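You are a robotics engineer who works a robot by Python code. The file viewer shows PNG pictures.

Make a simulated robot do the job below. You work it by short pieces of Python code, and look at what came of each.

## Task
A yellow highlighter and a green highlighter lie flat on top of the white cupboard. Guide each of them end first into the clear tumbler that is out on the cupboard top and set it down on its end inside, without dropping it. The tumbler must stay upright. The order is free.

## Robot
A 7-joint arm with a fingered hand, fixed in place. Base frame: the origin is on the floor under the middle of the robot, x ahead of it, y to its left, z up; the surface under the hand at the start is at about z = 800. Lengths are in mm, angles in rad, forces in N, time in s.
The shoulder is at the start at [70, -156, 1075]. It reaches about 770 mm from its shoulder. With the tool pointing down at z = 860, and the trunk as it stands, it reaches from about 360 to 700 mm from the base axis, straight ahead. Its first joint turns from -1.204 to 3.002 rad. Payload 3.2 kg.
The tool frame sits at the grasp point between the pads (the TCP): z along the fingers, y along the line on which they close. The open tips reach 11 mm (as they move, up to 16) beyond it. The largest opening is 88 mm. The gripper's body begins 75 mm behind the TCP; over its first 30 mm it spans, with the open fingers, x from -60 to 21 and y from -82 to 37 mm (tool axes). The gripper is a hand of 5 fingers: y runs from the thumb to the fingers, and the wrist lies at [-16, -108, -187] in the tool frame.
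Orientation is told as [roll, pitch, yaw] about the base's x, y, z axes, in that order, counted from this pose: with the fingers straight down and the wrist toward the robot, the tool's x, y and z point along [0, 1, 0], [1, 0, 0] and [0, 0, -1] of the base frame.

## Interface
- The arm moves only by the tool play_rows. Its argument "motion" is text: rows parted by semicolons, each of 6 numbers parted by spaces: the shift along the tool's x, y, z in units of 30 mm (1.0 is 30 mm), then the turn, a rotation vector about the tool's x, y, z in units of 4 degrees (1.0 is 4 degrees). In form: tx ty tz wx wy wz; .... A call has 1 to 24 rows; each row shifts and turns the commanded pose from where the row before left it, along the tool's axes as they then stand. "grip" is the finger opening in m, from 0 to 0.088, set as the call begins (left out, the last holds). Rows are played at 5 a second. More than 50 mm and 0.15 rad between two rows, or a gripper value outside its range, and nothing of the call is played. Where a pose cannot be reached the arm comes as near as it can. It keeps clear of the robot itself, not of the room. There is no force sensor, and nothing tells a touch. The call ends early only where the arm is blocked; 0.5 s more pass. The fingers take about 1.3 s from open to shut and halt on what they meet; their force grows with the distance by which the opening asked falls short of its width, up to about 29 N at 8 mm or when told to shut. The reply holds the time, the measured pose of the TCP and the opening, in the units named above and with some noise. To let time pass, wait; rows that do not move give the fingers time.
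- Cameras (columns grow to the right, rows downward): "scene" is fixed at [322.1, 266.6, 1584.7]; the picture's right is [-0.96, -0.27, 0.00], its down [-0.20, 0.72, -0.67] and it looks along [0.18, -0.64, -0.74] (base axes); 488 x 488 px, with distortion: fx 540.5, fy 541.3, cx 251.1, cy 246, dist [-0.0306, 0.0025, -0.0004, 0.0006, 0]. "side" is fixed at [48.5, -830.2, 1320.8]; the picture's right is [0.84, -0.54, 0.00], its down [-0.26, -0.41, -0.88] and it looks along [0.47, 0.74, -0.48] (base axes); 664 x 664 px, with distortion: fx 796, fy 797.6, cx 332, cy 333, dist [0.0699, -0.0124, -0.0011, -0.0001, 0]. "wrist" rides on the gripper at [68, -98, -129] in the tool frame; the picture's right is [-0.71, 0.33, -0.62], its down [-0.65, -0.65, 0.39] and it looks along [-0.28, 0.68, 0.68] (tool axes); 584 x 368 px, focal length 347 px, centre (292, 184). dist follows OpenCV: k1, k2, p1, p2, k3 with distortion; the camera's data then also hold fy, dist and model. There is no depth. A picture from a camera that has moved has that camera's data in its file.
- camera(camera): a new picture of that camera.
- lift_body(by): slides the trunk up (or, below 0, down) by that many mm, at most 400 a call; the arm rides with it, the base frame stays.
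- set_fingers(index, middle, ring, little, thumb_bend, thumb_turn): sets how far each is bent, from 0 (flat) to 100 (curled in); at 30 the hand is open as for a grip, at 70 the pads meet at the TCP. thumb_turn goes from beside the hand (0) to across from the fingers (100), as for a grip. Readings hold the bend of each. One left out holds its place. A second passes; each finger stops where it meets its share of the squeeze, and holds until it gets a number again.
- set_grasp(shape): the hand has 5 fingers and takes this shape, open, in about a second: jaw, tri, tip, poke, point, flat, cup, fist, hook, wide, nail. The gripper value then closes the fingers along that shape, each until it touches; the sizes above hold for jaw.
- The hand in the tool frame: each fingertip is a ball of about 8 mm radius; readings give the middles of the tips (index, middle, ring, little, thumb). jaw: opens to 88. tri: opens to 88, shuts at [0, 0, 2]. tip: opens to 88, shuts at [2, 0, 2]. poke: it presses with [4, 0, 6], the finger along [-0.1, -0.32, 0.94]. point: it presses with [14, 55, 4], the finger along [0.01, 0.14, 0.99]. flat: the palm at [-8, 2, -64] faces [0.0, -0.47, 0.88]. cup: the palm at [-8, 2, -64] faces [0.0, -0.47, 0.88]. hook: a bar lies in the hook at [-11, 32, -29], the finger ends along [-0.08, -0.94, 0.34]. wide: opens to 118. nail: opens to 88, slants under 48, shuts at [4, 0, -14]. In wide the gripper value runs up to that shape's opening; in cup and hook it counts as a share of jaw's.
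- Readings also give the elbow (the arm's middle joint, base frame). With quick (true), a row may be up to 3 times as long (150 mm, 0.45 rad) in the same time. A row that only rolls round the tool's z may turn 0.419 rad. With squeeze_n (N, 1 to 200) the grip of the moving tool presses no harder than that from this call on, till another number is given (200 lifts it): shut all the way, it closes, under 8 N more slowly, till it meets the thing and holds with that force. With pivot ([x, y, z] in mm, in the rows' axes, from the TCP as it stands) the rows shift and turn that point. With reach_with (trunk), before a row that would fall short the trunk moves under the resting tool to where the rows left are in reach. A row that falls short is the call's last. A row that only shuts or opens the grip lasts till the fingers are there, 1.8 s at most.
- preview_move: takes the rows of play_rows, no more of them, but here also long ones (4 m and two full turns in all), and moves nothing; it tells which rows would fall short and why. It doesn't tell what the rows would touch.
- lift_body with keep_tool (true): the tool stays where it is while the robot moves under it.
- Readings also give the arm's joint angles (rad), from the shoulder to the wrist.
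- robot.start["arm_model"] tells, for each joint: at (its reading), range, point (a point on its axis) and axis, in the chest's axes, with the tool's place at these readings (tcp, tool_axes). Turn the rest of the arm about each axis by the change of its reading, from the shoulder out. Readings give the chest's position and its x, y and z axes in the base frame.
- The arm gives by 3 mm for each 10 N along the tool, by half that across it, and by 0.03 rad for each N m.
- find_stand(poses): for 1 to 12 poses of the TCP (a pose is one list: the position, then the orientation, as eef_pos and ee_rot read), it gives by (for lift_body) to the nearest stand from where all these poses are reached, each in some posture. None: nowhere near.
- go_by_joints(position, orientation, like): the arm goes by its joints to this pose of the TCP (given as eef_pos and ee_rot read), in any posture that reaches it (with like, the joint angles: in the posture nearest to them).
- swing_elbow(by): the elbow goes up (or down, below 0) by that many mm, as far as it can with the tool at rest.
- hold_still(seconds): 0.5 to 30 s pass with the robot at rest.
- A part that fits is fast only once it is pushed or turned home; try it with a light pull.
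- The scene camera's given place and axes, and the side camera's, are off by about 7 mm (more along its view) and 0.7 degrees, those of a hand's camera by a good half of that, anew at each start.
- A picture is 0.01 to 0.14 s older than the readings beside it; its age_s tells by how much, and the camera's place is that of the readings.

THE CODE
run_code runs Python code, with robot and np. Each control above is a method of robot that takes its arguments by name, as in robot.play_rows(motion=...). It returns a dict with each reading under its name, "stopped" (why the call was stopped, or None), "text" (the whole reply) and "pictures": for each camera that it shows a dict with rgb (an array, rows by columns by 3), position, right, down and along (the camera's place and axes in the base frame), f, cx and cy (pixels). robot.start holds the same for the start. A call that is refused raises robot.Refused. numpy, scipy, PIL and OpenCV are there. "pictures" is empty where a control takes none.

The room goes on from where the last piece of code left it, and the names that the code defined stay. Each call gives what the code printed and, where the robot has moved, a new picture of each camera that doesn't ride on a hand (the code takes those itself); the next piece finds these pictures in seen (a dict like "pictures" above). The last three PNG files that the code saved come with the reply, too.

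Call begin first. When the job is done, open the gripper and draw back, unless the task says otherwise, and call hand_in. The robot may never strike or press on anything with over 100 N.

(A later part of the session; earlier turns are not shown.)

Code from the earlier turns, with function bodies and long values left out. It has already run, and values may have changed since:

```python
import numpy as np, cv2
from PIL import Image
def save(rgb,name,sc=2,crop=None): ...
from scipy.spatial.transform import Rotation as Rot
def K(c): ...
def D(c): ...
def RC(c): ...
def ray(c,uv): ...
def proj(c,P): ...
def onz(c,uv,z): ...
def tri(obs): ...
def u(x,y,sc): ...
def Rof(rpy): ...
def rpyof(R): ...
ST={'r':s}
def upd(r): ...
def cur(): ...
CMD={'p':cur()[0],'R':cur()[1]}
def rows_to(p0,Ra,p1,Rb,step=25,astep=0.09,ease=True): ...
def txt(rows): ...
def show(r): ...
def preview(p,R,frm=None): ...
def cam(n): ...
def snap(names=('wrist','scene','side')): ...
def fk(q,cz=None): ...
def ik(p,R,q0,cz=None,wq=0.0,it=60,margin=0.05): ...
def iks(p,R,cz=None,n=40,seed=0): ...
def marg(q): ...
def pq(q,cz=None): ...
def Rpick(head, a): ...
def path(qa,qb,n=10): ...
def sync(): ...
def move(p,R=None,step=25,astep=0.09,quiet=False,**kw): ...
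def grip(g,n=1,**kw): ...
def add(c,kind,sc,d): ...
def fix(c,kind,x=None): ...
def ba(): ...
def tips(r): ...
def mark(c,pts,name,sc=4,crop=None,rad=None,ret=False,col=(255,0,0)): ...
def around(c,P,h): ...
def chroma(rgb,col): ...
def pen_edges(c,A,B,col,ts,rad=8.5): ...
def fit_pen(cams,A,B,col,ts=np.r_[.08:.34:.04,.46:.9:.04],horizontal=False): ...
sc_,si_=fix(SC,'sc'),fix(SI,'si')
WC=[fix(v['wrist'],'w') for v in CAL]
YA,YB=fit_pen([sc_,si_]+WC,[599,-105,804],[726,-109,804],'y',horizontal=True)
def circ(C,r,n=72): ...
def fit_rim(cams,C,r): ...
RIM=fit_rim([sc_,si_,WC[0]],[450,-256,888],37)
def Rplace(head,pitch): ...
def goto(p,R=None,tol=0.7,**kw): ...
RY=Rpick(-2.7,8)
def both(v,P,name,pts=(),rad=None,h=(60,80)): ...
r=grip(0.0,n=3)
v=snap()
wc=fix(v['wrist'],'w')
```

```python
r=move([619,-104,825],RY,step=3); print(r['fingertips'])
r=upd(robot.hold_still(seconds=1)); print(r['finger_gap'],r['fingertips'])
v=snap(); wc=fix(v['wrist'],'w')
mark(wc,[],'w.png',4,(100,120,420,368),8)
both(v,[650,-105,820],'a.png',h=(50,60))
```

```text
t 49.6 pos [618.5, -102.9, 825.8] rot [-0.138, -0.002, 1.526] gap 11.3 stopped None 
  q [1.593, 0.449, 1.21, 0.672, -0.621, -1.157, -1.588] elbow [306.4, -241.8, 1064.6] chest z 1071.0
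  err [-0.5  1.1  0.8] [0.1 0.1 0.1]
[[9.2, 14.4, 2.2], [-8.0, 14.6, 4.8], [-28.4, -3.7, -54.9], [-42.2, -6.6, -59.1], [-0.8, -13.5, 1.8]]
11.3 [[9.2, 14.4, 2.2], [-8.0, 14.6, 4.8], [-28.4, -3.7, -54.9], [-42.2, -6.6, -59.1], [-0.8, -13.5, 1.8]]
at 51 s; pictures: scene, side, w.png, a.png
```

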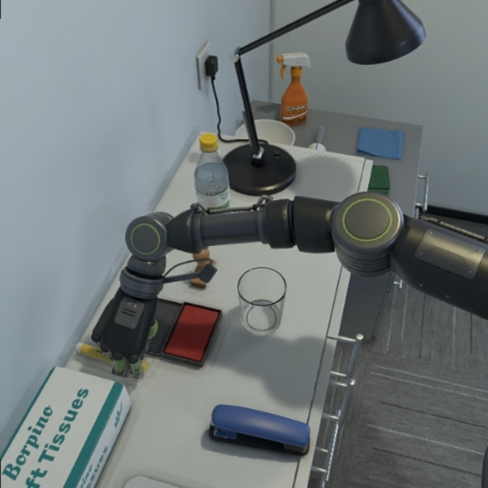

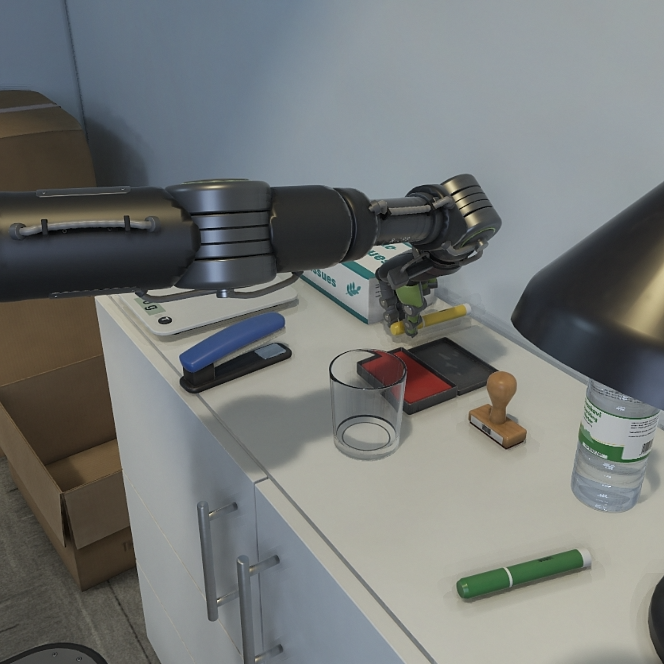

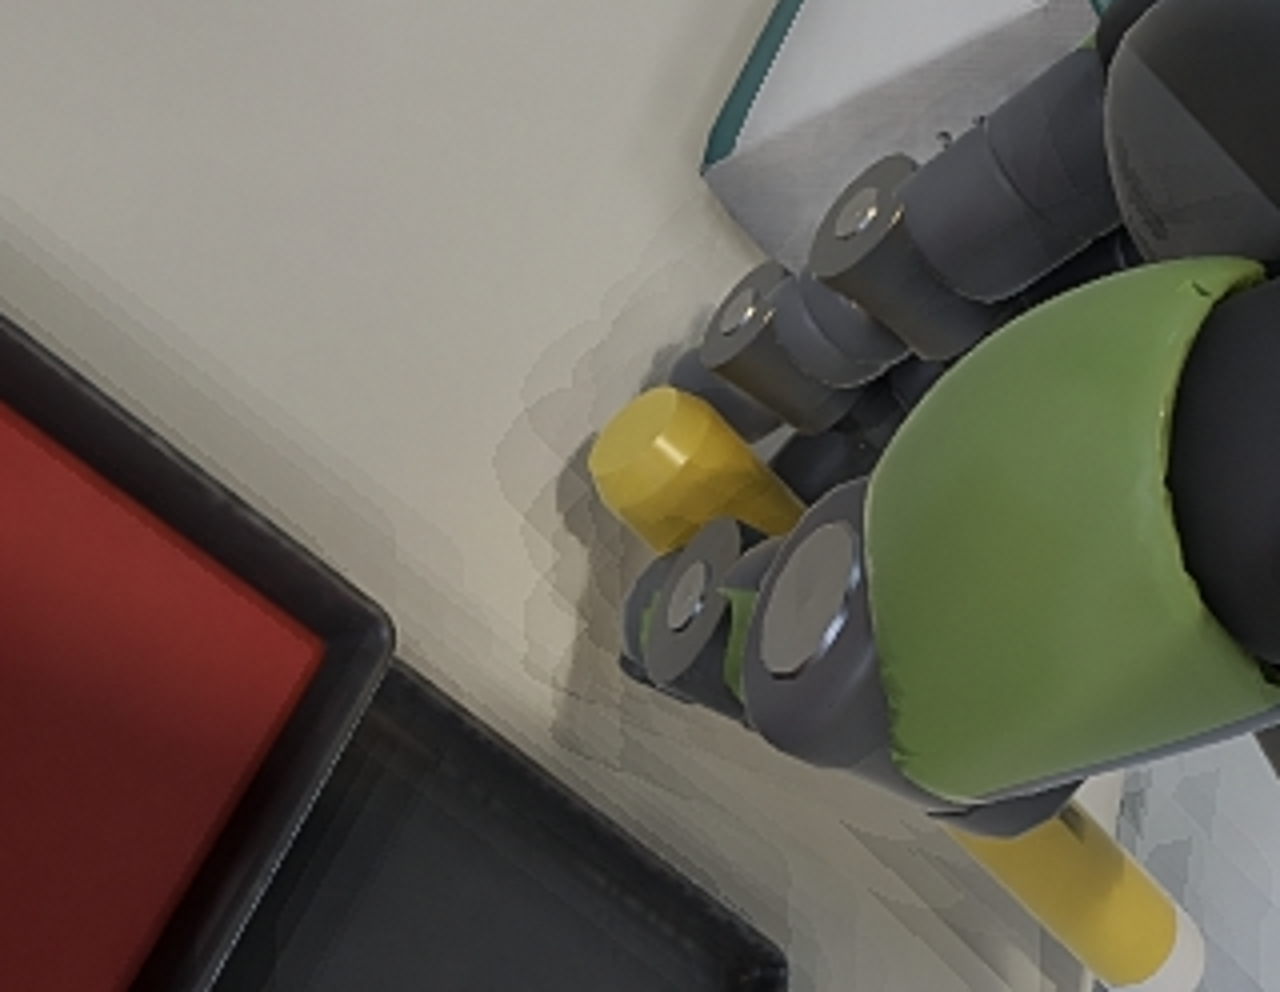

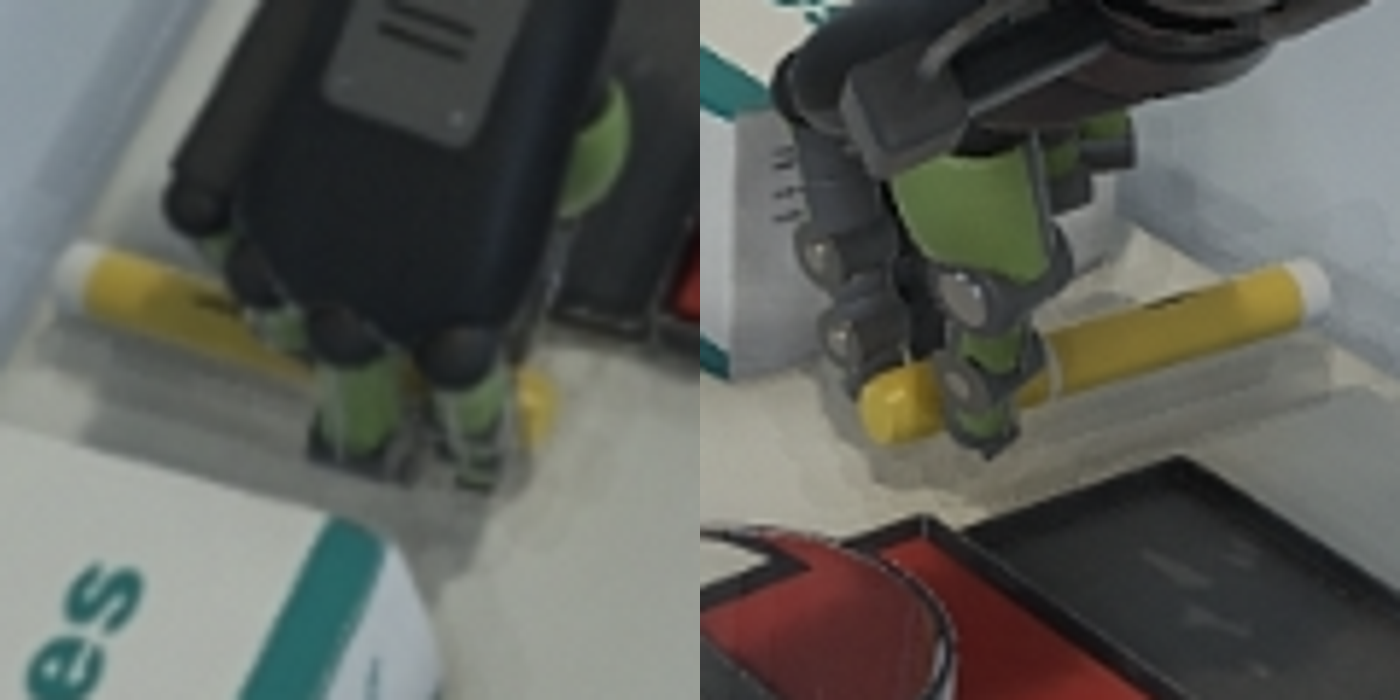

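```python
pg=np.array([618,-103.8,813.]); Rg=Rof([-0.138,-0.002,1.526])
PA=Rg.T@(np.array([601,-104.3,806])-pg); PB=Rg.T@(np.array([727,-110,806])-pg); print(PA,PB)
r=move([605,-106,880],RY,step=10)
r=upd(robot.lift_body(by=90)); show(r); sync()
r=move([520,-150,1030],RY,step=15)
print(r['fingertips'])
RP=Rplace(70,8)
def simpath(p1,R1,n=8,extra=()):
    p0,Ra=CMD['p'],CMD['R']; q=np.array(ST['r']['joint angles']); rv=Rot.from_matrix(Ra.T@R1).as_rotvec(); print('angle',np.degrees(np.linalg.norm(rv)))
    for t in np.linspace(0,1,n+1):
        p_=p0+(np.array(p1)-p0)*t; R_=Ra@Rot.from_rotvec(rv*t).as_matrix(); q,e=ik(p_,R_,q); pq(q); print('      e %.3f'%e,'tcp',p_,[ (p_+R_@x).round().tolist() for x in extra])
simpath([450,-230,1040],RP,extra=[PB])
print(preview([450,-230,1040],RP))
v=snap(); wc=fix(v['wrist'],'w')
pc,Rc=cur()
mark(wc,[pc+Rc@PA,pc+Rc@PB],'w.png',4,(100,120,420,368),8)
```

```text
[17.8 -1.3  4.6] [-107.2   -1.3   21.9]
t 52.3 pos [604.8, -106.0, 880.9] rot [-0.139, -0.001, 1.523] gap 11.4 stopped None 
  q [1.747, 0.565, 1.176, 0.885, -0.639, -1.164, -1.475] elbow [293.4, -264.4, 1101.9] chest z 1071.0
  err [-0.2  0.   0.9] [ 0.1  0.  -0. ]
t 54.0 pos [607.6, -106.2, 968.8] rot [-0.138, -0.001, 1.525] gap 10.8 stopped None 
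  q [1.759, 0.557, 1.157, 0.874, -0.618, -1.169, -1.482] elbow [292.2, -266.8, 1190.7] chest z 1156.8
t 56.1 pos [517.4, -151.8, 1032.6] rot [-0.14, 0.0, 1.526] gap 10.9 stopped None 
  q [2.086, 0.995, 1.066, 1.473, -0.73, -1.171, -1.295] elbow [213.4, -349.7, 1222.2] chest z 1157.0
  err [-2.6 -1.8  2.6] [-0.  -0.   0.1]
[[9.6, 13.2, 2.5], [-10.5, 13.6, 3.2], [-28.2, -2.4, -56.1], [-41.7, -6.1, -59.7], [-0.9, -14.6, 1.7]]
angle 130.44271319980885
q  2.07  0.98  1.07  1.45 -0.72 -1.17 -1.31  m 0.84 elb [ 215.2 -347.9 1222. ] wr [ 505.1 -257.2 1217.2]
      e 0.000 tcp [ 520. -150. 1030.] [[629.0, -156.0, 1023.0]]
q  2.04  1.08  1.07  1.45 -0.60 -1.15 -1.21  m 0.86 elb [ 199.7 -362.7 1208. ] wr [ 496.2 -297.3 1197.6]
      e 0.000 tcp [ 511.2 -160.  1031.2] [[616.0, -183.0, 1009.0]]
q  2.00  1.19  1.07  1.48 -0.48 -1.11 -1.11  m 0.90 elb [ 179.7 -376.8 1193.6] wr [ 479.5 -332.4 1173.3]
      e 0.000 tcp [ 502.5 -170.  1032.5] [[598.0, -205.0, 992.0]]
q  1.97  1.31  1.06  1.53 -0.37 -1.04 -1.00  m 0.97 elb [ 155.  -389.2 1179.2] wr [ 455.7 -360.5 1146.5]
      e 0.000 tcp [ 493.8 -180.  1033.8] [[576.0, -222.0, 975.0]]
q  1.95  1.45  1.04  1.62 -0.28 -0.95 -0.89  m 0.90 elb [ 126.  -398.7 1165.1] wr [ 425.8 -380.  1119.4]
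      e 0.000 tcp [ 485. -190. 1035.] [[551.0, -233.0, 959.0]]
q  1.93  1.59  1.02  1.72 -0.20 -0.85 -0.77  m 0.79 elb [  93.6 -404.  1151.2] wr [ 391.7 -390.3 1094.2]
      e 0.000 tcp [ 476.2 -200.  1036.2] [[525.0, -238.0, 946.0]]
q  1.91  1.73  1.01  1.84 -0.14 -0.72 -0.64  m 0.67 elb [  58.8 -404.2 1138.1] wr [ 355.3 -391.3 1073.1]
      e 0.000 tcp [ 467.5 -210.  1037.5] [[499.0, -237.0, 936.0]]
q  1.87  1.88  1.01  1.98 -0.10 -0.58 -0.51  m 0.54 elb [  23.7 -399.1 1127.6] wr [ 318.9 -383.8 1057.9]
      e 0.000 tcp [ 458.8 -220.  1038.8] [[474.0, -232.0, 931.0]]
q  1.82  2.02  1.02  2.12 -0.05 -0.42 -0.37  m 0.39 elb [  -9.5 -389.8 1122.4] wr [ 284.8 -369.1 1049.8]
      e 0.000 tcp [ 450. -230. 1040.] [[451.0, -223.0, 931.0]]
every row is in reach
fingertips at the last pose, as now bent (base frame): [[461.0, -231.0, 1052.0], [461.0, -232.0, 1032.0], [425.0, -284.0, 1022.0], [420.0, -289.0, 1009.0], [435.0, -222.0, 1041.0]]
at 56 s; pictures: scene, side, w.png
```

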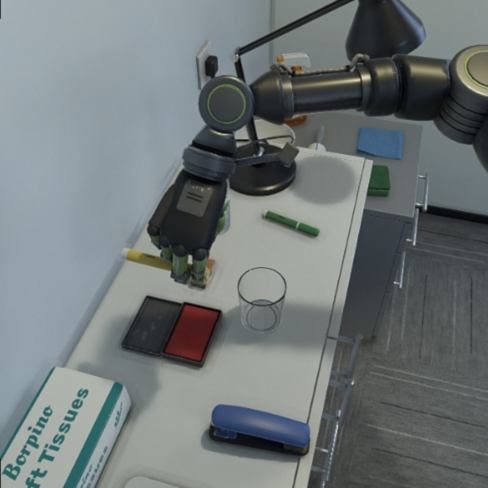

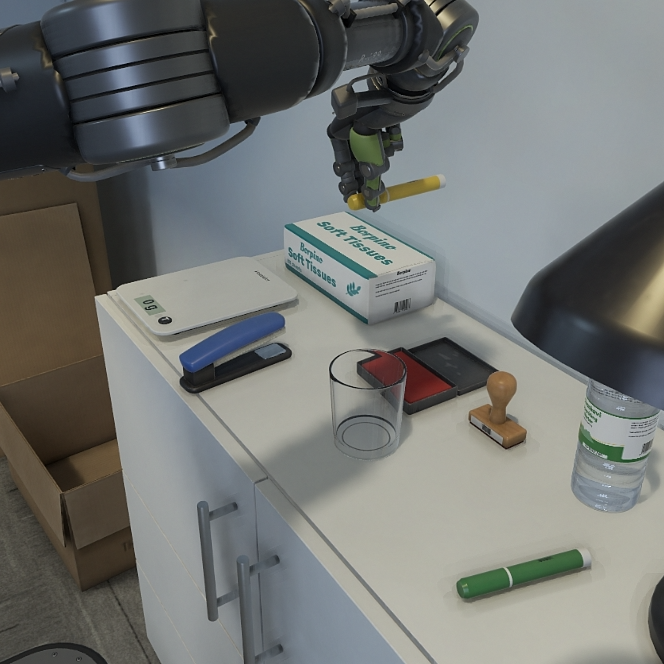

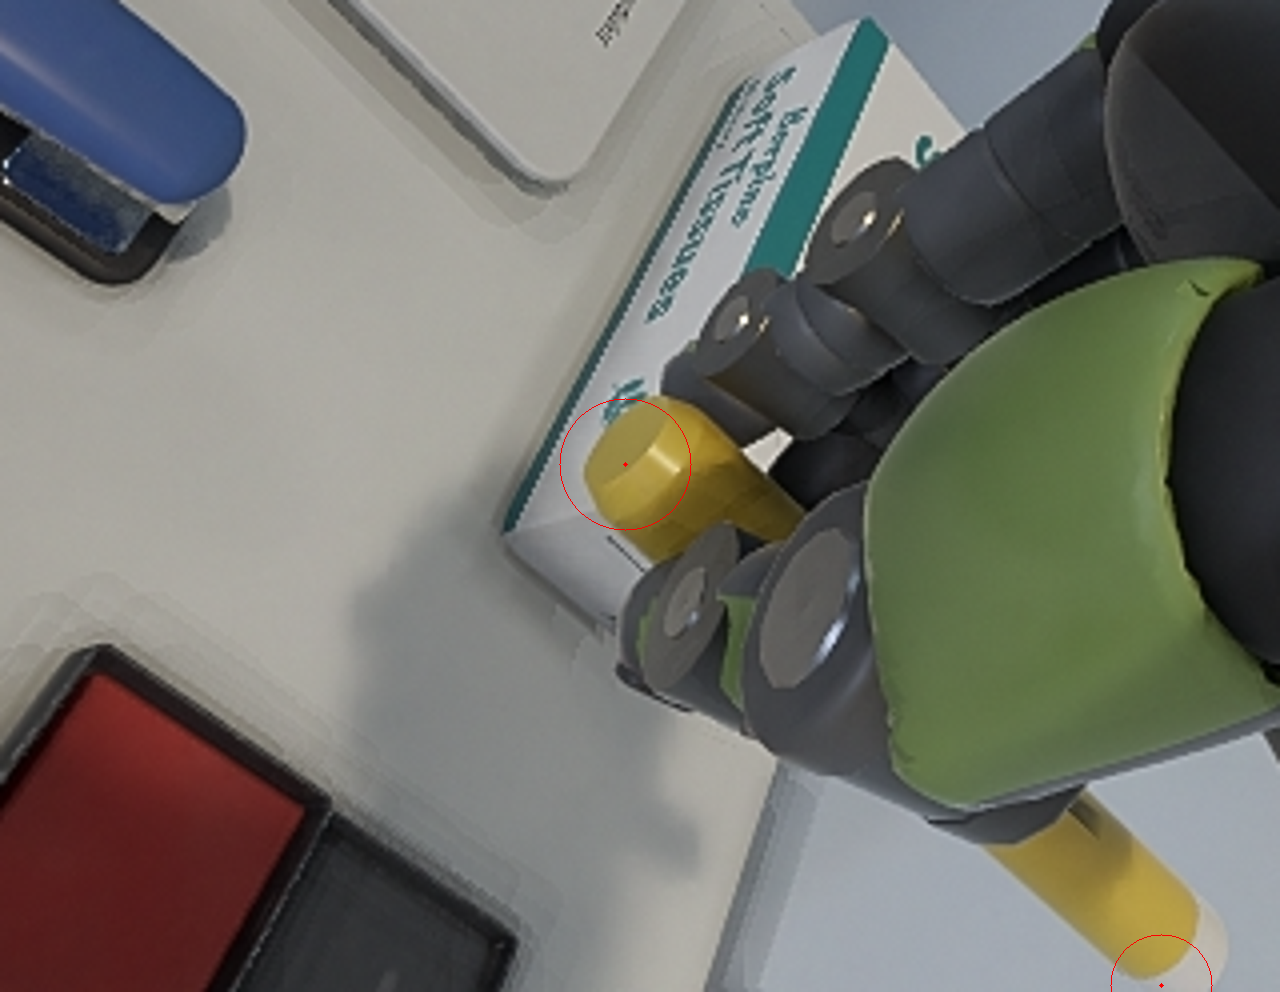

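```python
r=move([450,-235,1035],RP,step=15,astep=0.1)
print(r['fingertips'])
v=snap(); wc=fix(v['wrist'],'w')
pc,Rc=cur()
mark(wc,[pc+Rc@PA,pc+Rc@PB],'w.png',4,(100,120,420,368),8)
both(v,[450,-245,950],'a.png',[pc+Rc@PA,pc+Rc@PB],8,h=(100,150))
A,B=fit_pen([fix(v['scene'],'sc'),fix(v['side'],'si')],pc+Rc@PA,pc+Rc@PB,'y',ts=np.r_[.46:.92:.03])
print(Rc.T@(A-pc),Rc.T@(B-pc))
```

```text
t 61.8 pos [447.7, -234.9, 1036.1] rot [1.432, 0.004, -0.351] gap 11.3 stopped None 
  q [1.812, 2.026, 1.014, 2.117, -0.035, -0.426, -0.393] elbow [-13.0, -387.6, 1126.2] chest z 1159.2
  err [-2.3  0.1  1.1] [ 0.1  0.2 -0.1]
[[8.6, 12.5, 1.8], [-10.5, 13.6, 3.2], [-28.2, -2.4, -56.1], [-41.7, -6.1, -59.7], [-0.7, -15.7, 2.4]]
A [ 441.1 -206.9 1052. ] B [ 446.1 -232.8  926.6] r 7.42 [(32, 0.22)]
[ 19.  -15.9  21.6] [-108.2   -1.8   16.5]
at 62 s; pictures: scene, side, w.png, a.png
```

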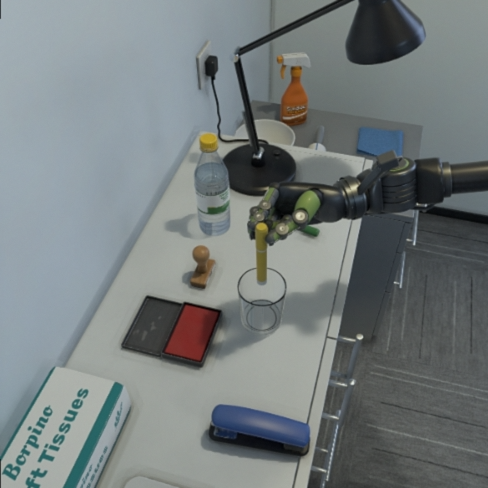

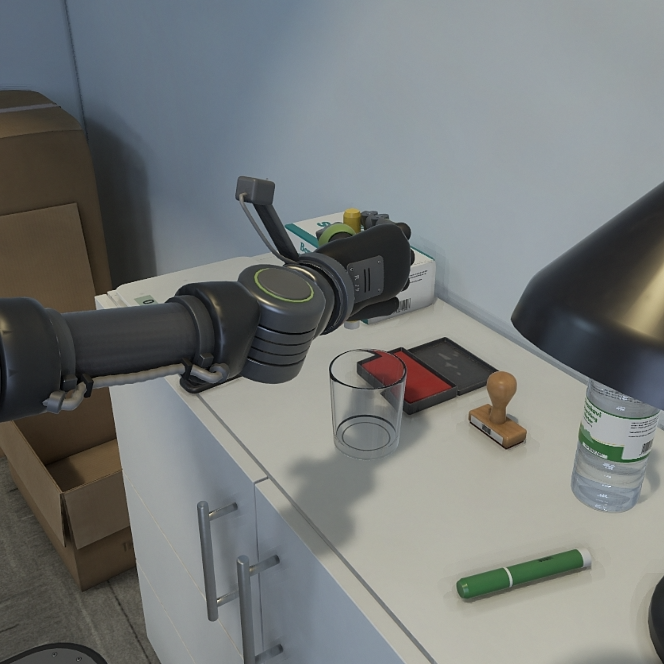

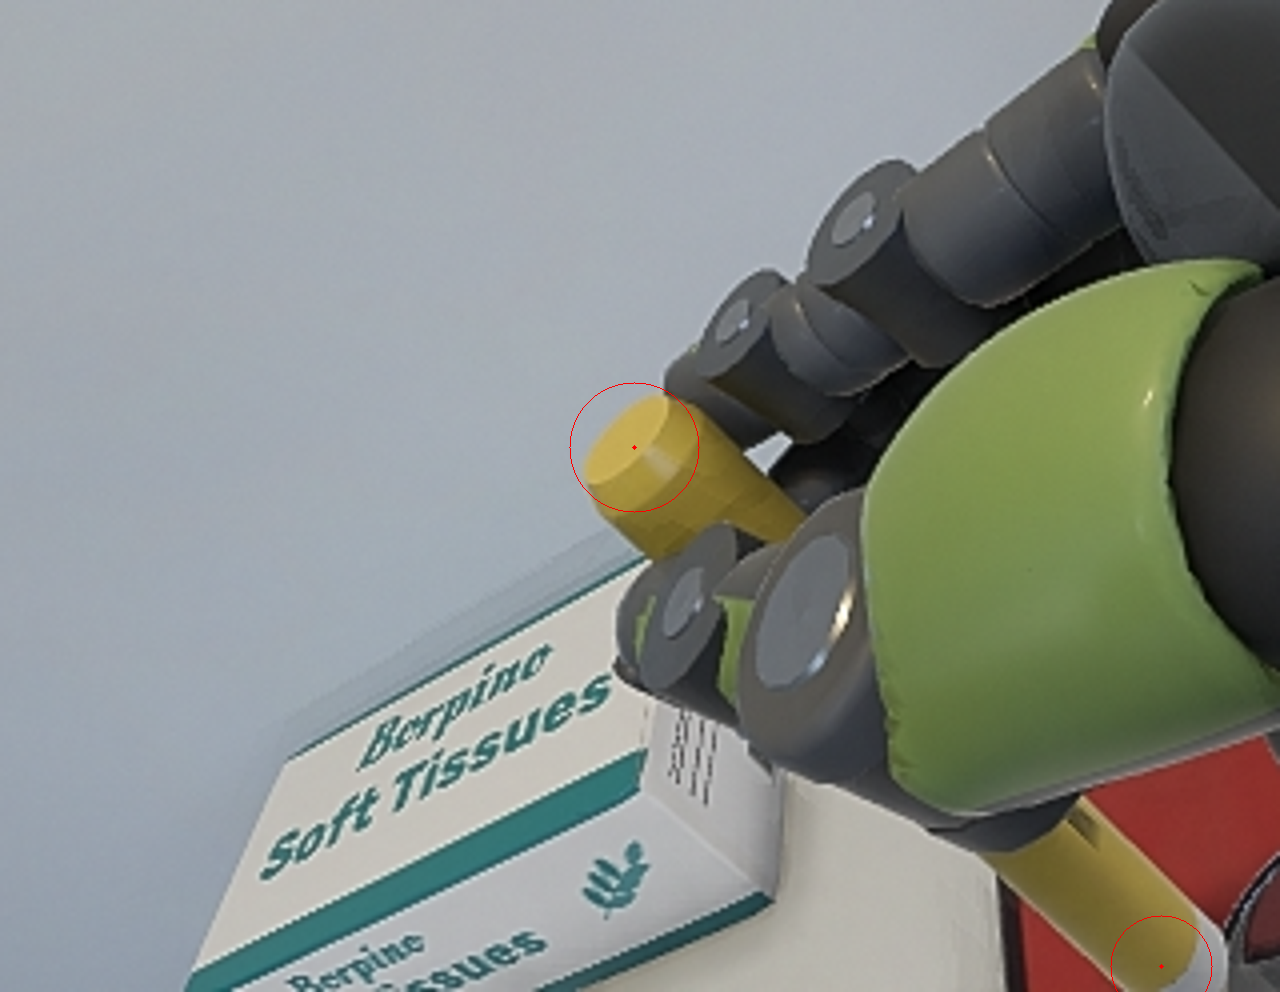

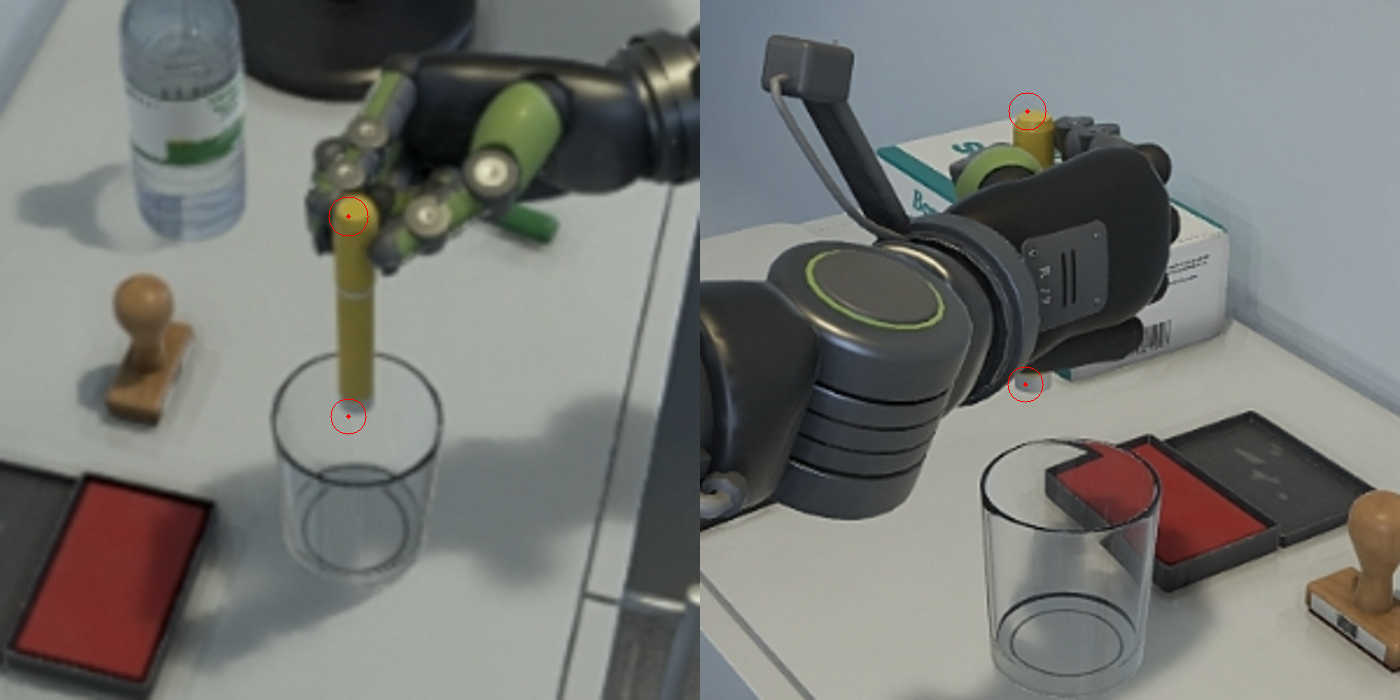

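```python
def cu(c,P,h,size,x,y,xo=0):
    cr=around(c,P,h); k=size/(2*h); return np.array([(x-xo+.5)/k-.5+cr[0],(y+.5)/k-.5+cr[1]])
def wu(x,y): return np.array([(x+.5)/4-.5+100,(y+.5)/4-.5+120])
Pq=[450,-245,950]
B,e=tri([(sc_,cu(sc_,Pq,100,700,356,408)),(si_,cu(si_,Pq,150,700,1033,382,700))]); print(B,e,Rc.T@(B-pc))
A,e=tri([(sc_,cu(sc_,Pq,100,700,351,210)),(si_,cu(si_,Pq,150,700,1033,118,700)),(wc,wu(628,440))]); print(A,e,Rc.T@(A-pc),np.linalg.norm(A-B))
A,B=fit_pen([sc_|{'rgb':v['scene']['rgb']}],A,B,'y',ts=np.r_[.46:.92:.03]) if False else (A,B)
PA,PB=Rc.T@(A-pc),Rc.T@(B-pc)
for z in (804,807,810,813,816):
    print(z,[round(float(np.linalg.norm(onz(c,cu(c,[450,-256,845],h,600,x,y,xo),z)[:2]-RIM[:2])),1) for c,h,x,y,xo in((si_,75,905,351,600),(si_,75,789,420,600),(si_,75,1028,420,600),(sc_,50,298,289,0),(WC[0],75,1490,203,1200),(WC[0],75,1613,310,1200))])
def place_pose(head,bottom,ldir,lean,PA,PB):
    d=np.array([np.sin(np.radians(lean))*np.cos(np.radians(ldir)),np.sin(np.radians(lean))*np.sin(np.radians(ldir)),np.cos(np.radians(lean))])
    R=Rplace(head,0); a=R@(PA-PB); a/=np.linalg.norm(a); ax=np.cross(a,d)
    R=Rot.from_rotvec(ax/np.linalg.norm(ax)*np.arccos(a@d)).as_matrix()@R
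    return np.array(bottom)-R@PB,R
C=np.array([451.7,-256.5,0]); dr=np.array([np.cos(np.radians(-20)),np.sin(np.radians(-20)),0])
pf,Rf=place_pose(85,C+8*dr+[0,0,811],-20,13,PA,PB); print(pf,np.round(Rf,2).tolist())
for x in ([-18,14,3],[-19,30,-15],[-37,15,-27],[-50,15,-27],[-61,20,-50],[-37,-2,-45],[-9,-15,2],[-16,-108,-187]):
    P=pf+Rf@x; print(x,P,'radial',round(np.linalg.norm((P-C)[:2])))
ph=pf+[0,0,105]-8*dr
simpath(ph,Rf,3,[PB]); print(preview(ph,Rf)); print(preview(pf,Rf))
```

```text
[ 447.3 -232.5  929.3] [2. 2.] [-105.5   -0.8   16.9]
[ 448.8 -230.4 1053.1] [0.7 2.5 2.4] [17.5 -0.6  2.2] 123.87100099227135
804 [37.4, 32.9, 32.7, 34.5, 34.9, 32.4]
807 [33.2, 32.4, 32.0, 32.3, 34.2, 31.6]
810 [28.9, 32.5, 31.8, 30.1, 33.4, 30.9]
813 [24.6, 33.1, 32.2, 27.9, 32.6, 30.1]
816 [20.3, 34.2, 33.0, 25.6, 31.8, 29.4]
[ 482.1 -271.8  914.6] [[0.22, 0.97, 0.06], [0.04, -0.07, 1.0], [0.98, -0.21, -0.05]]
[-18, 14, 3] [ 491.9 -270.4  893.9] radial 43
[-19, 30, -15] [ 506.3 -289.5  890.5] radial 64
[-37, 15, -27] [ 487.1 -301.2  876.8] radial 57
[-50, 15, -27] [ 484.3 -301.7  864.1] radial 56
[-61, 20, -50] [ 485.5 -325.5  853.6] radial 77
[-37, -2, -45] [ 469.6 -318.   881.5] radial 64
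[-9, -15, 2] [ 465.6 -269.1  909. ] radial 19
[-16, -108, -187] [ 363.  -451.7  932.5] radial 214
angle 20.474318351273684
q  1.83  2.01  0.99  2.09 -0.02 -0.44 -0.41  m 0.42 elb [  -8.3 -390.  1123.3] wr [ 284.8 -374.1 1044.9]
      e 0.000 tcp [ 450. -235. 1035.] [[450.0, -233.0, 928.0]]
q  1.79  1.90  1.03  1.94 -0.02 -0.59 -0.31  m 0.57 elb [  16.7 -398.1 1133.4] wr [ 307.  -400.2 1043.9]
      e 0.000 tcp [ 458.2 -246.3 1029.9] [[451.0, -240.0, 923.0]]
q  1.77  1.78  1.03  1.77 -0.00 -0.75 -0.24  m 0.74 elb [  44.3 -403.2 1140.2] wr [ 330.7 -425.2 1041.3]
      e 0.000 tcp [ 466.4 -257.7 1024.8] [[451.0, -248.0, 919.0]]
q  1.76  1.65  1.01  1.59  0.04 -0.91 -0.19  m 0.91 elb [  75.6 -404.8 1146. ] wr [ 355.7 -448.8 1037.1]
      e 0.000 tcp [ 474.5 -269.  1019.6] [[452.0, -256.0, 916.0]]
every row is in reach
fingertips at the last pose, as now bent (base frame): [[487.0, -267.0, 1028.0], [483.0, -267.0, 1009.0], [460.0, -325.0, 998.0], [454.0, -330.0, 985.0], [458.0, -266.0, 1025.0]]
every row is in reach
fingertips at the last pose, as now bent (base frame): [[495.0, -270.0, 923.0], [491.0, -270.0, 904.0], [468.0, -328.0, 893.0], [461.0, -332.0, 881.0], [465.0, -268.0, 920.0]]
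at 62 s; pictures: scene, side
```

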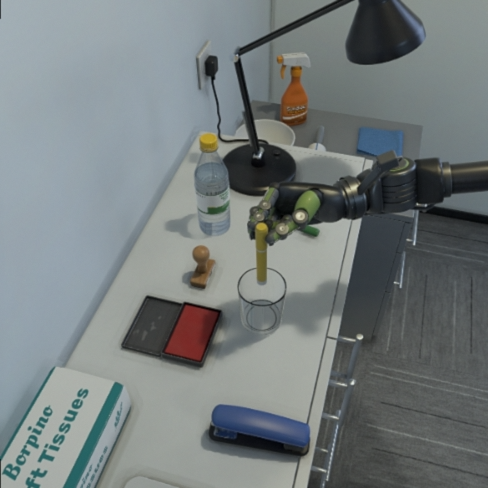

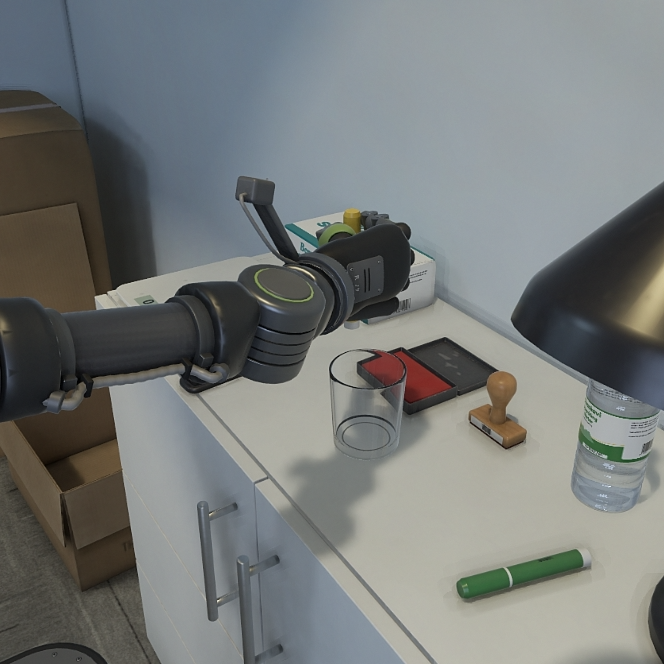

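```python
pf,Rf=place_pose(85,C+12*dr+[0,0,809],-20,10,PA,PB); print(pf)
ph=pf+[0,0,105]-12*dr
r=goto(ph,Rf,step=12,astep=0.07)
r=goto(pf+[0,0,45]-8*dr,Rf,step=8)
def look(name='a.png',h=(70,110),ctr=(460,-260,875)):
    v=snap(); pc,Rc=cur(); pts=[pc+Rc@PA,pc+Rc@PB]
    both(v,list(ctr),name,pts,8,h=h); mark(fix(v['wrist'],'w'),[],'w.png',3,(100,80,584,368)); print('pen top',pts[0],'end',pts[1],'gap',ST['r']['finger_gap']); return v
v=look()
```

```text
[ 480.7 -271.3  913.8]
t 63.3 pos [470.6, -266.3, 1020.7] rot [1.496, 0.162, -0.075] gap 11.3 stopped None 
  q [1.801, 1.686, 0.983, 1.632, 0.037, -0.89, -0.25] elbow [67.1, -403.3, 1143.0] chest z 1159.2
  err [1.2 0.8 1.9] [-0.2 -0.2 -0.1]
t 65.3 pos [471.8, -269.2, 956.8] rot [1.495, 0.166, -0.073] gap 11.2 stopped None 
  q [1.714, 1.524, 0.82, 1.487, 0.319, -0.951, -0.545] elbow [105.1, -402.5, 1146.8] chest z 1160.3
  err [-1.4 -0.7 -2. ] [-0.2 -0.   0.1]
pen top [ 474.3 -265.8  973.9] end [ 454.1 -259.   851.9] gap 11.2
at 65 s; pictures: scene, side, a.png, w.png
```

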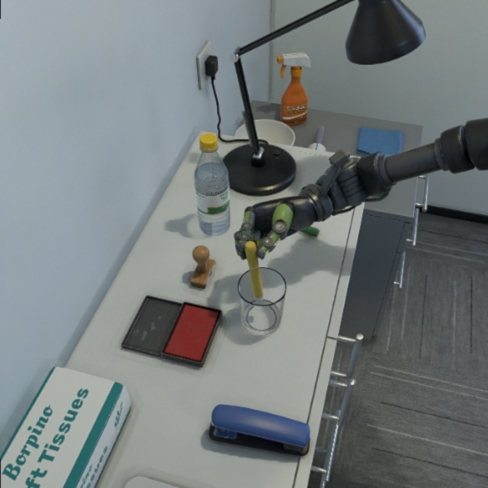

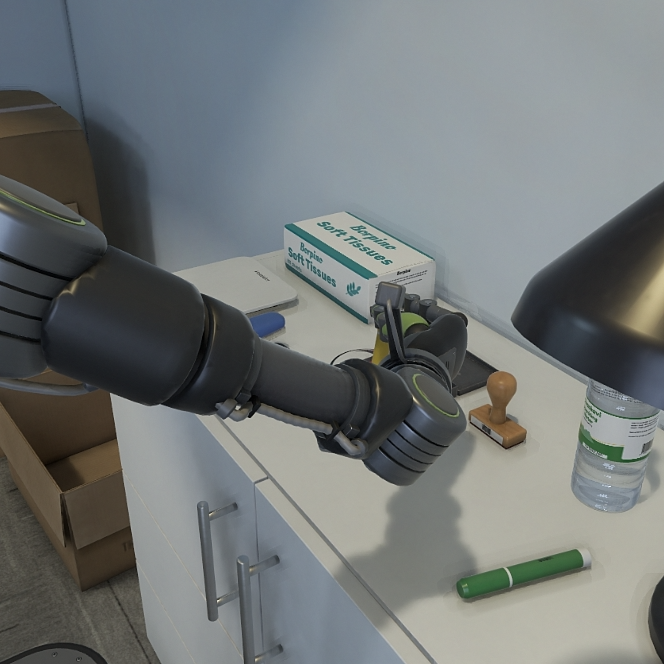

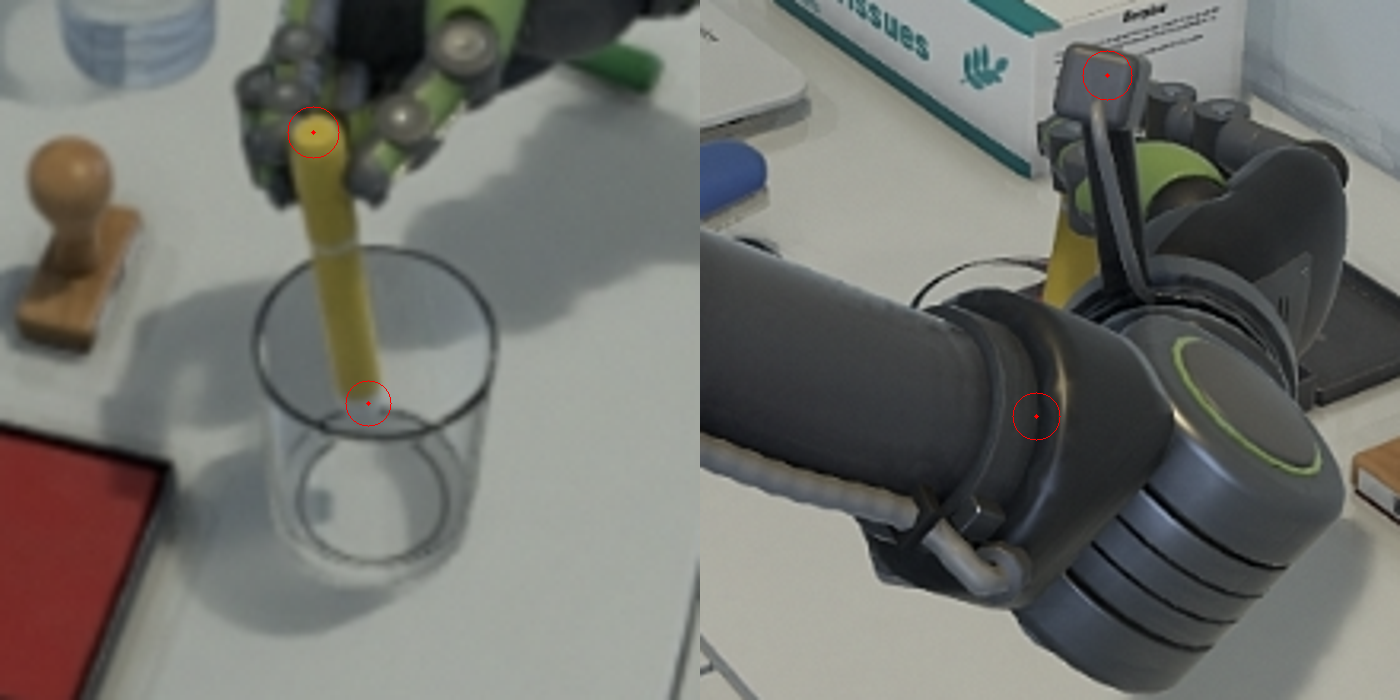

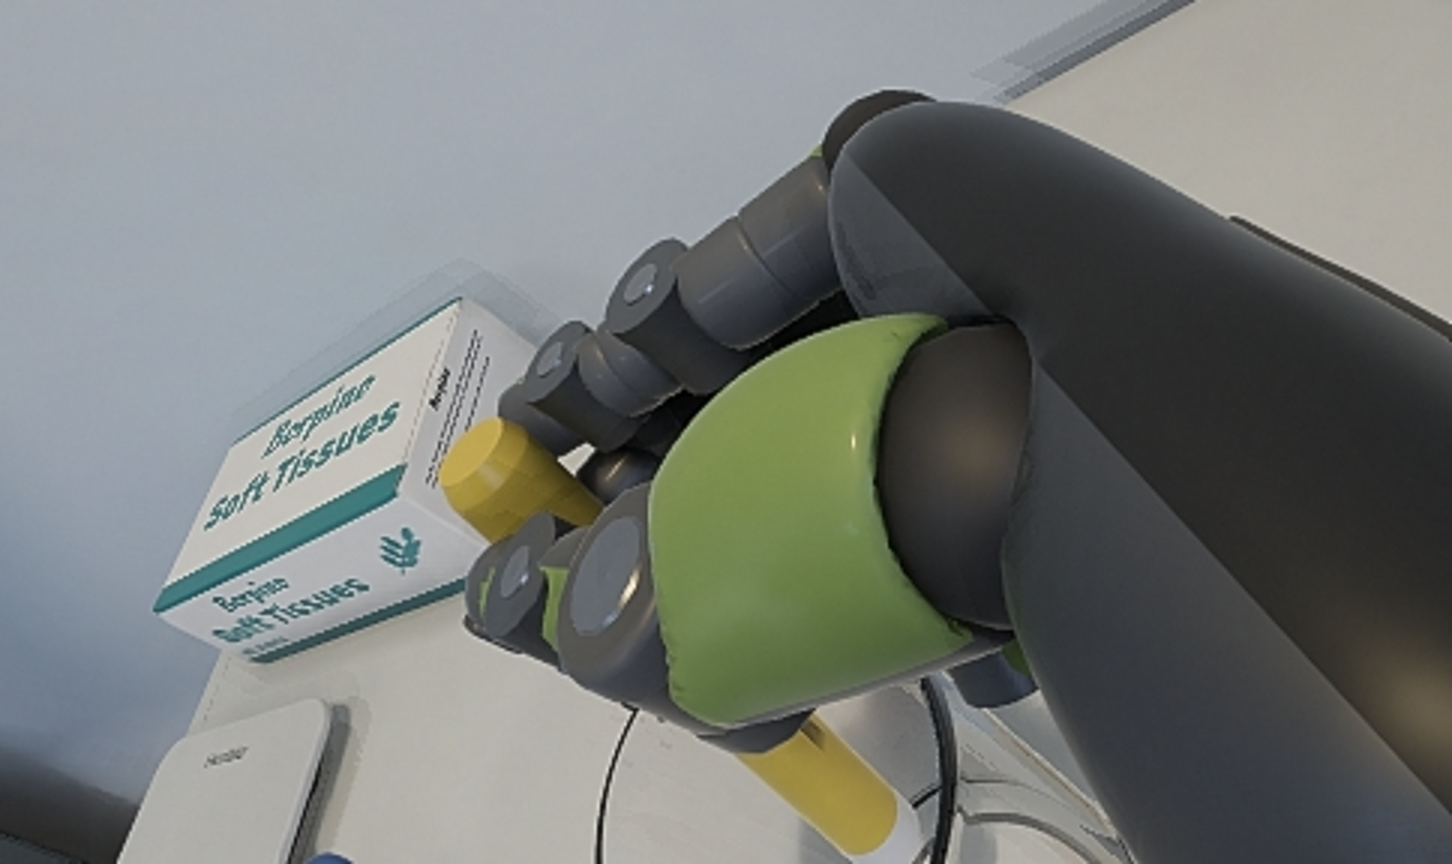

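```python
def avgpose(n=4):
    P=[];
    for _ in range(n):
        r=upd(robot.hold_still(seconds=0.5)); P.append(r['eef_pos'])
    return np.mean(P,0),np.std(P,0)
m,sd=avgpose(3); print(m,sd); CMD['p']=m
r=move(pf+[0,0,7]-1*dr,Rf,step=5)
def ystat(c,col='y'):
    ch=chroma(c['rgb'],col); th=45 if col=='y' else 18
    out=[]
    for x0,y0,x1,y1 in((235,205,300,265),(340,325,420,368)):
        m=ch[y0:y1,x0:x1]>th
        if col=='y': m&=c['rgb'][y0:y1,x0:x1,0]>=c['rgb'][y0:y1,x0:x1,1]
        ys,xs=np.nonzero(m); out+=[xs.mean()+x0,ys.mean()+y0,len(xs)] if len(xs) else [0,0,0]
    return np.round(out,2).tolist()
print(ystat(v['wrist']))
v=look(); print(ystat(v['wrist']))
```

```text
[ 471.7 -269.2  957.2] [0. 0. 0.]
t 68.9 pos [481.1, -269.0, 920.5] rot [1.495, 0.166, -0.075] gap 11.2 stopped None 
  q [1.58, 1.365, 0.782, 1.344, 0.531, -1.03, -0.703] elbow [139.8, -392.1, 1139.4] chest z 1160.3
  err [ 1.4  1.9 -0.3] [-0.2 -0.  -0.1]
[266.9, 239.65, 1161.0, 376.44, 342.89, 1149.0]
pen top [ 483.6 -265.6  937.6] end [ 463.4 -258.8  815.6] gap 11.2
[267.23, 239.68, 1192.0, 378.0, 344.97, 1037.0]
at 69 s; pictures: scene, side, a.png, w.png
```

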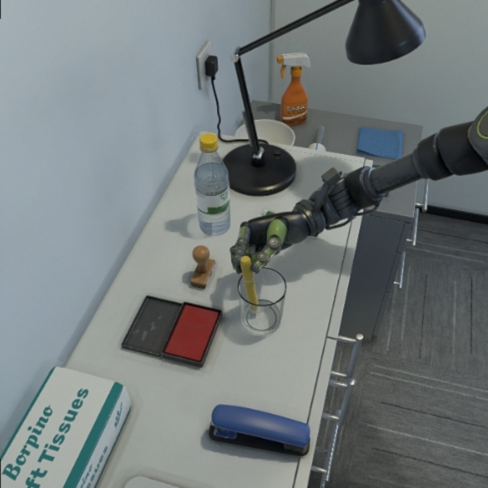

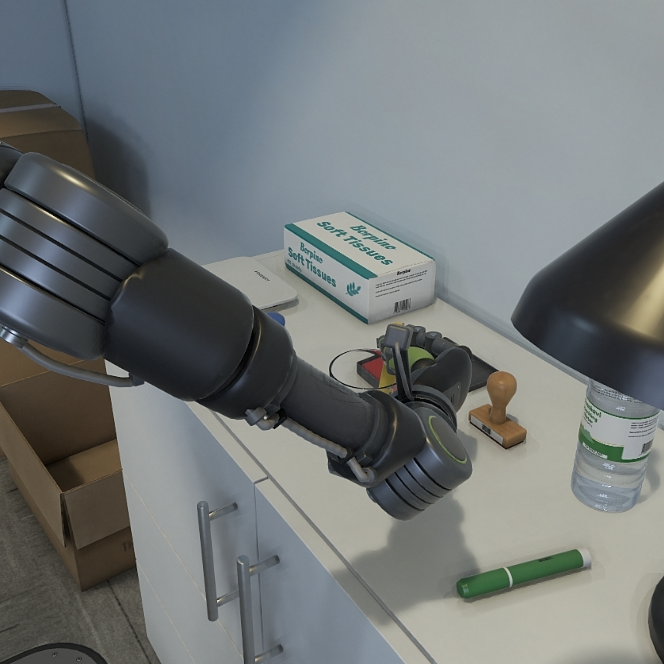

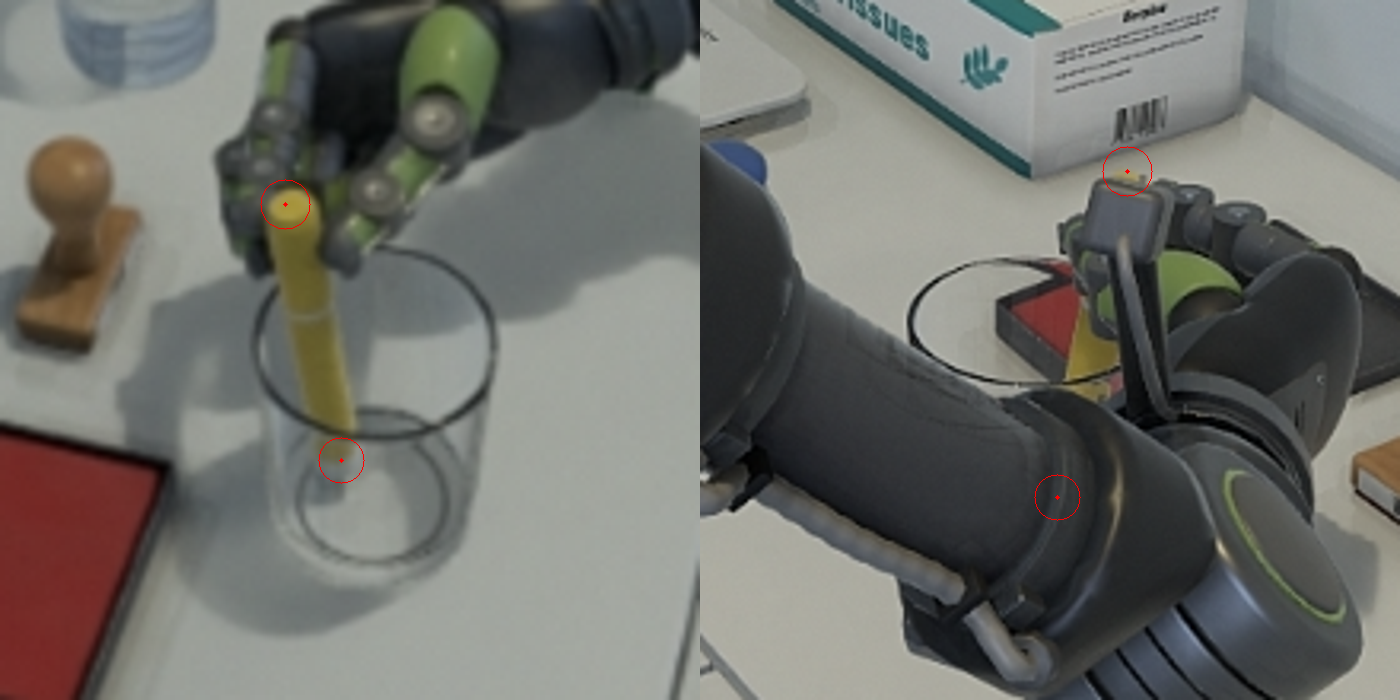

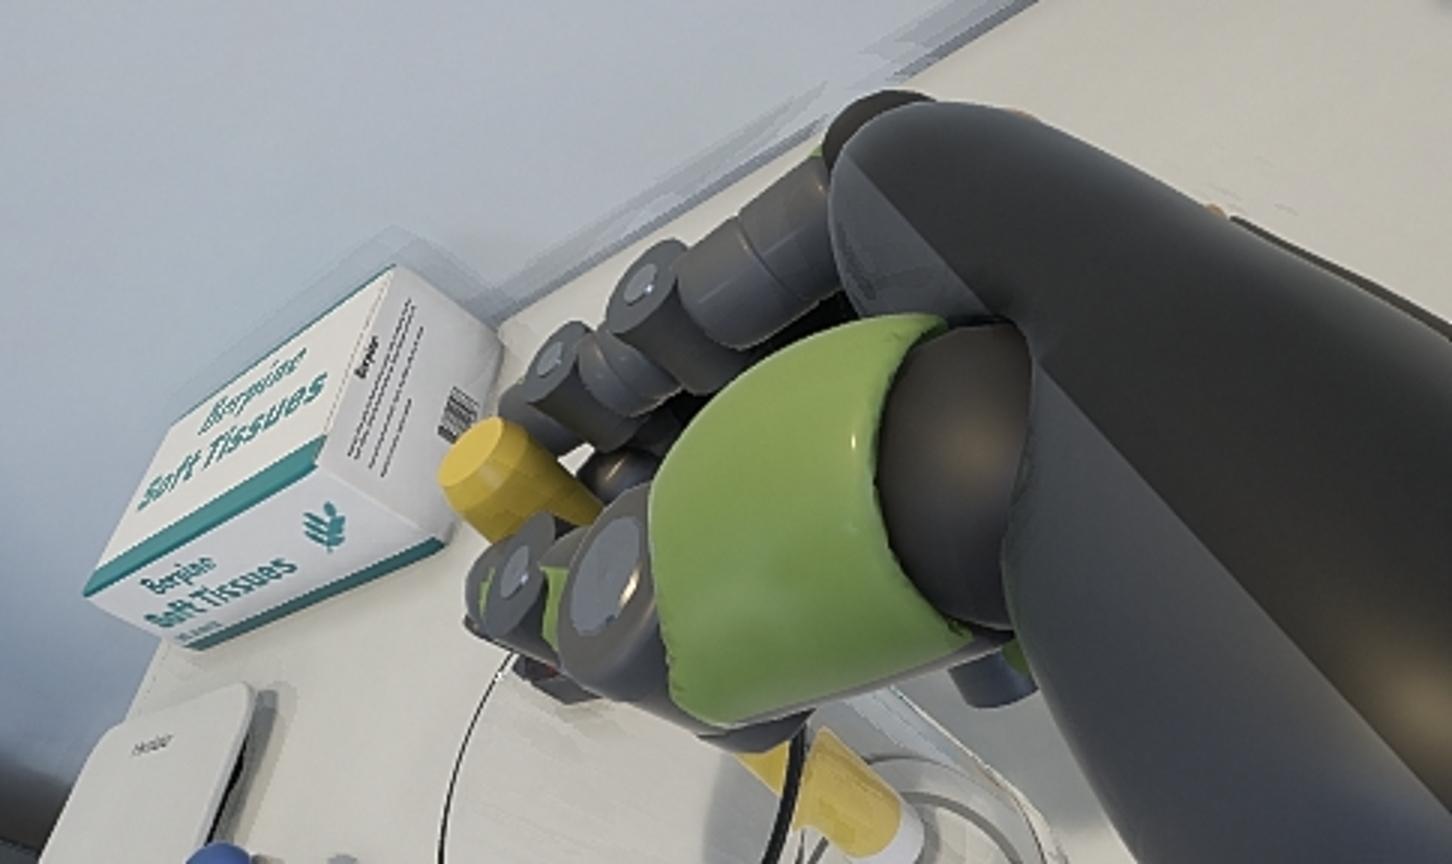

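```python
def shift(a,b,box):
    x0,y0,x1,y1=box
    A=cv2.cvtColor(a,cv2.COLOR_RGB2GRAY).astype(np.float32);B=cv2.cvtColor(b,cv2.COLOR_RGB2GRAY).astype(np.float32)
    A=cv2.resize(A,None,fx=4,fy=4,interpolation=cv2.INTER_CUBIC);B=cv2.resize(B,None,fx=4,fy=4,interpolation=cv2.INTER_CUBIC)
    m=40; T=A[4*y0:4*y1,4*x0:4*x1]; S=B[4*y0-m:4*y1+m,4*x0-m:4*x1+m]
    res=cv2.matchTemplate(S,T,cv2.TM_CCOEFF_NORMED); _,mx,_,loc=cv2.minMaxLoc(res); return ((loc[0]-m)/4,(loc[1]-m)/4)
ref=v['wrist']['rgb']; refs=v['scene']['rgb']
def probe(z,base,R,col='y'):
    r=move([base[0],base[1],z],R,step=3,quiet=True); c=cam('wrist')
    print(z,r['eef_pos'],r['ee_rot'],'cap',ystat(c,col),'thumb',shift(ref,c['rgb'],(258,255,300,295)),'box',shift(ref,c['rgb'],(170,200,225,270)),r['finger_gap']); return c
base=pf-1*dr
for z in (918.5,917,915.5,914,912.5):
    c=probe(z,base,Rf)
v=look()
```

```text
918.5 [482.2, -269.1, 919.1] [1.495, 0.168, -0.075] cap [266.2, 239.48, 1115.0, 378.16, 345.35, 988.0] thumb (0.0, 0.0) box (-1.25, 0.0) 11.2
917 [482.1, -269.9, 918.5] [1.495, 0.168, -0.075] cap [266.82, 239.61, 1163.0, 378.14, 345.09, 1035.0] thumb (0.0, 0.0) box (-2.0, -0.25) 11.2
915.5 [482.1, -270.1, 915.7] [1.495, 0.169, -0.074] cap [265.96, 239.22, 1108.0, 377.27, 344.62, 1068.0] thumb (0.0, -0.25) box (-2.75, -1.0) 11.2
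914 [482.4, -269.9, 915.3] [1.495, 0.167, -0.074] cap [265.92, 238.89, 1147.0, 376.8, 344.84, 1097.0] thumb (-0.5, -0.5) box (-3.0, -1.0) 11.1
912.5 [481.2, -270.1, 915.2] [1.496, 0.164, -0.075] cap [265.52, 238.56, 1135.0, 376.65, 344.43, 1099.0] thumb (-1.0, -0.75) box (-2.5, -1.25) 11.1
pen top [ 483.7 -266.8  932.3] end [ 463.7 -259.8  810.3] gap 11.1
at 71 s; pictures: scene, side, a.png, w.png
```

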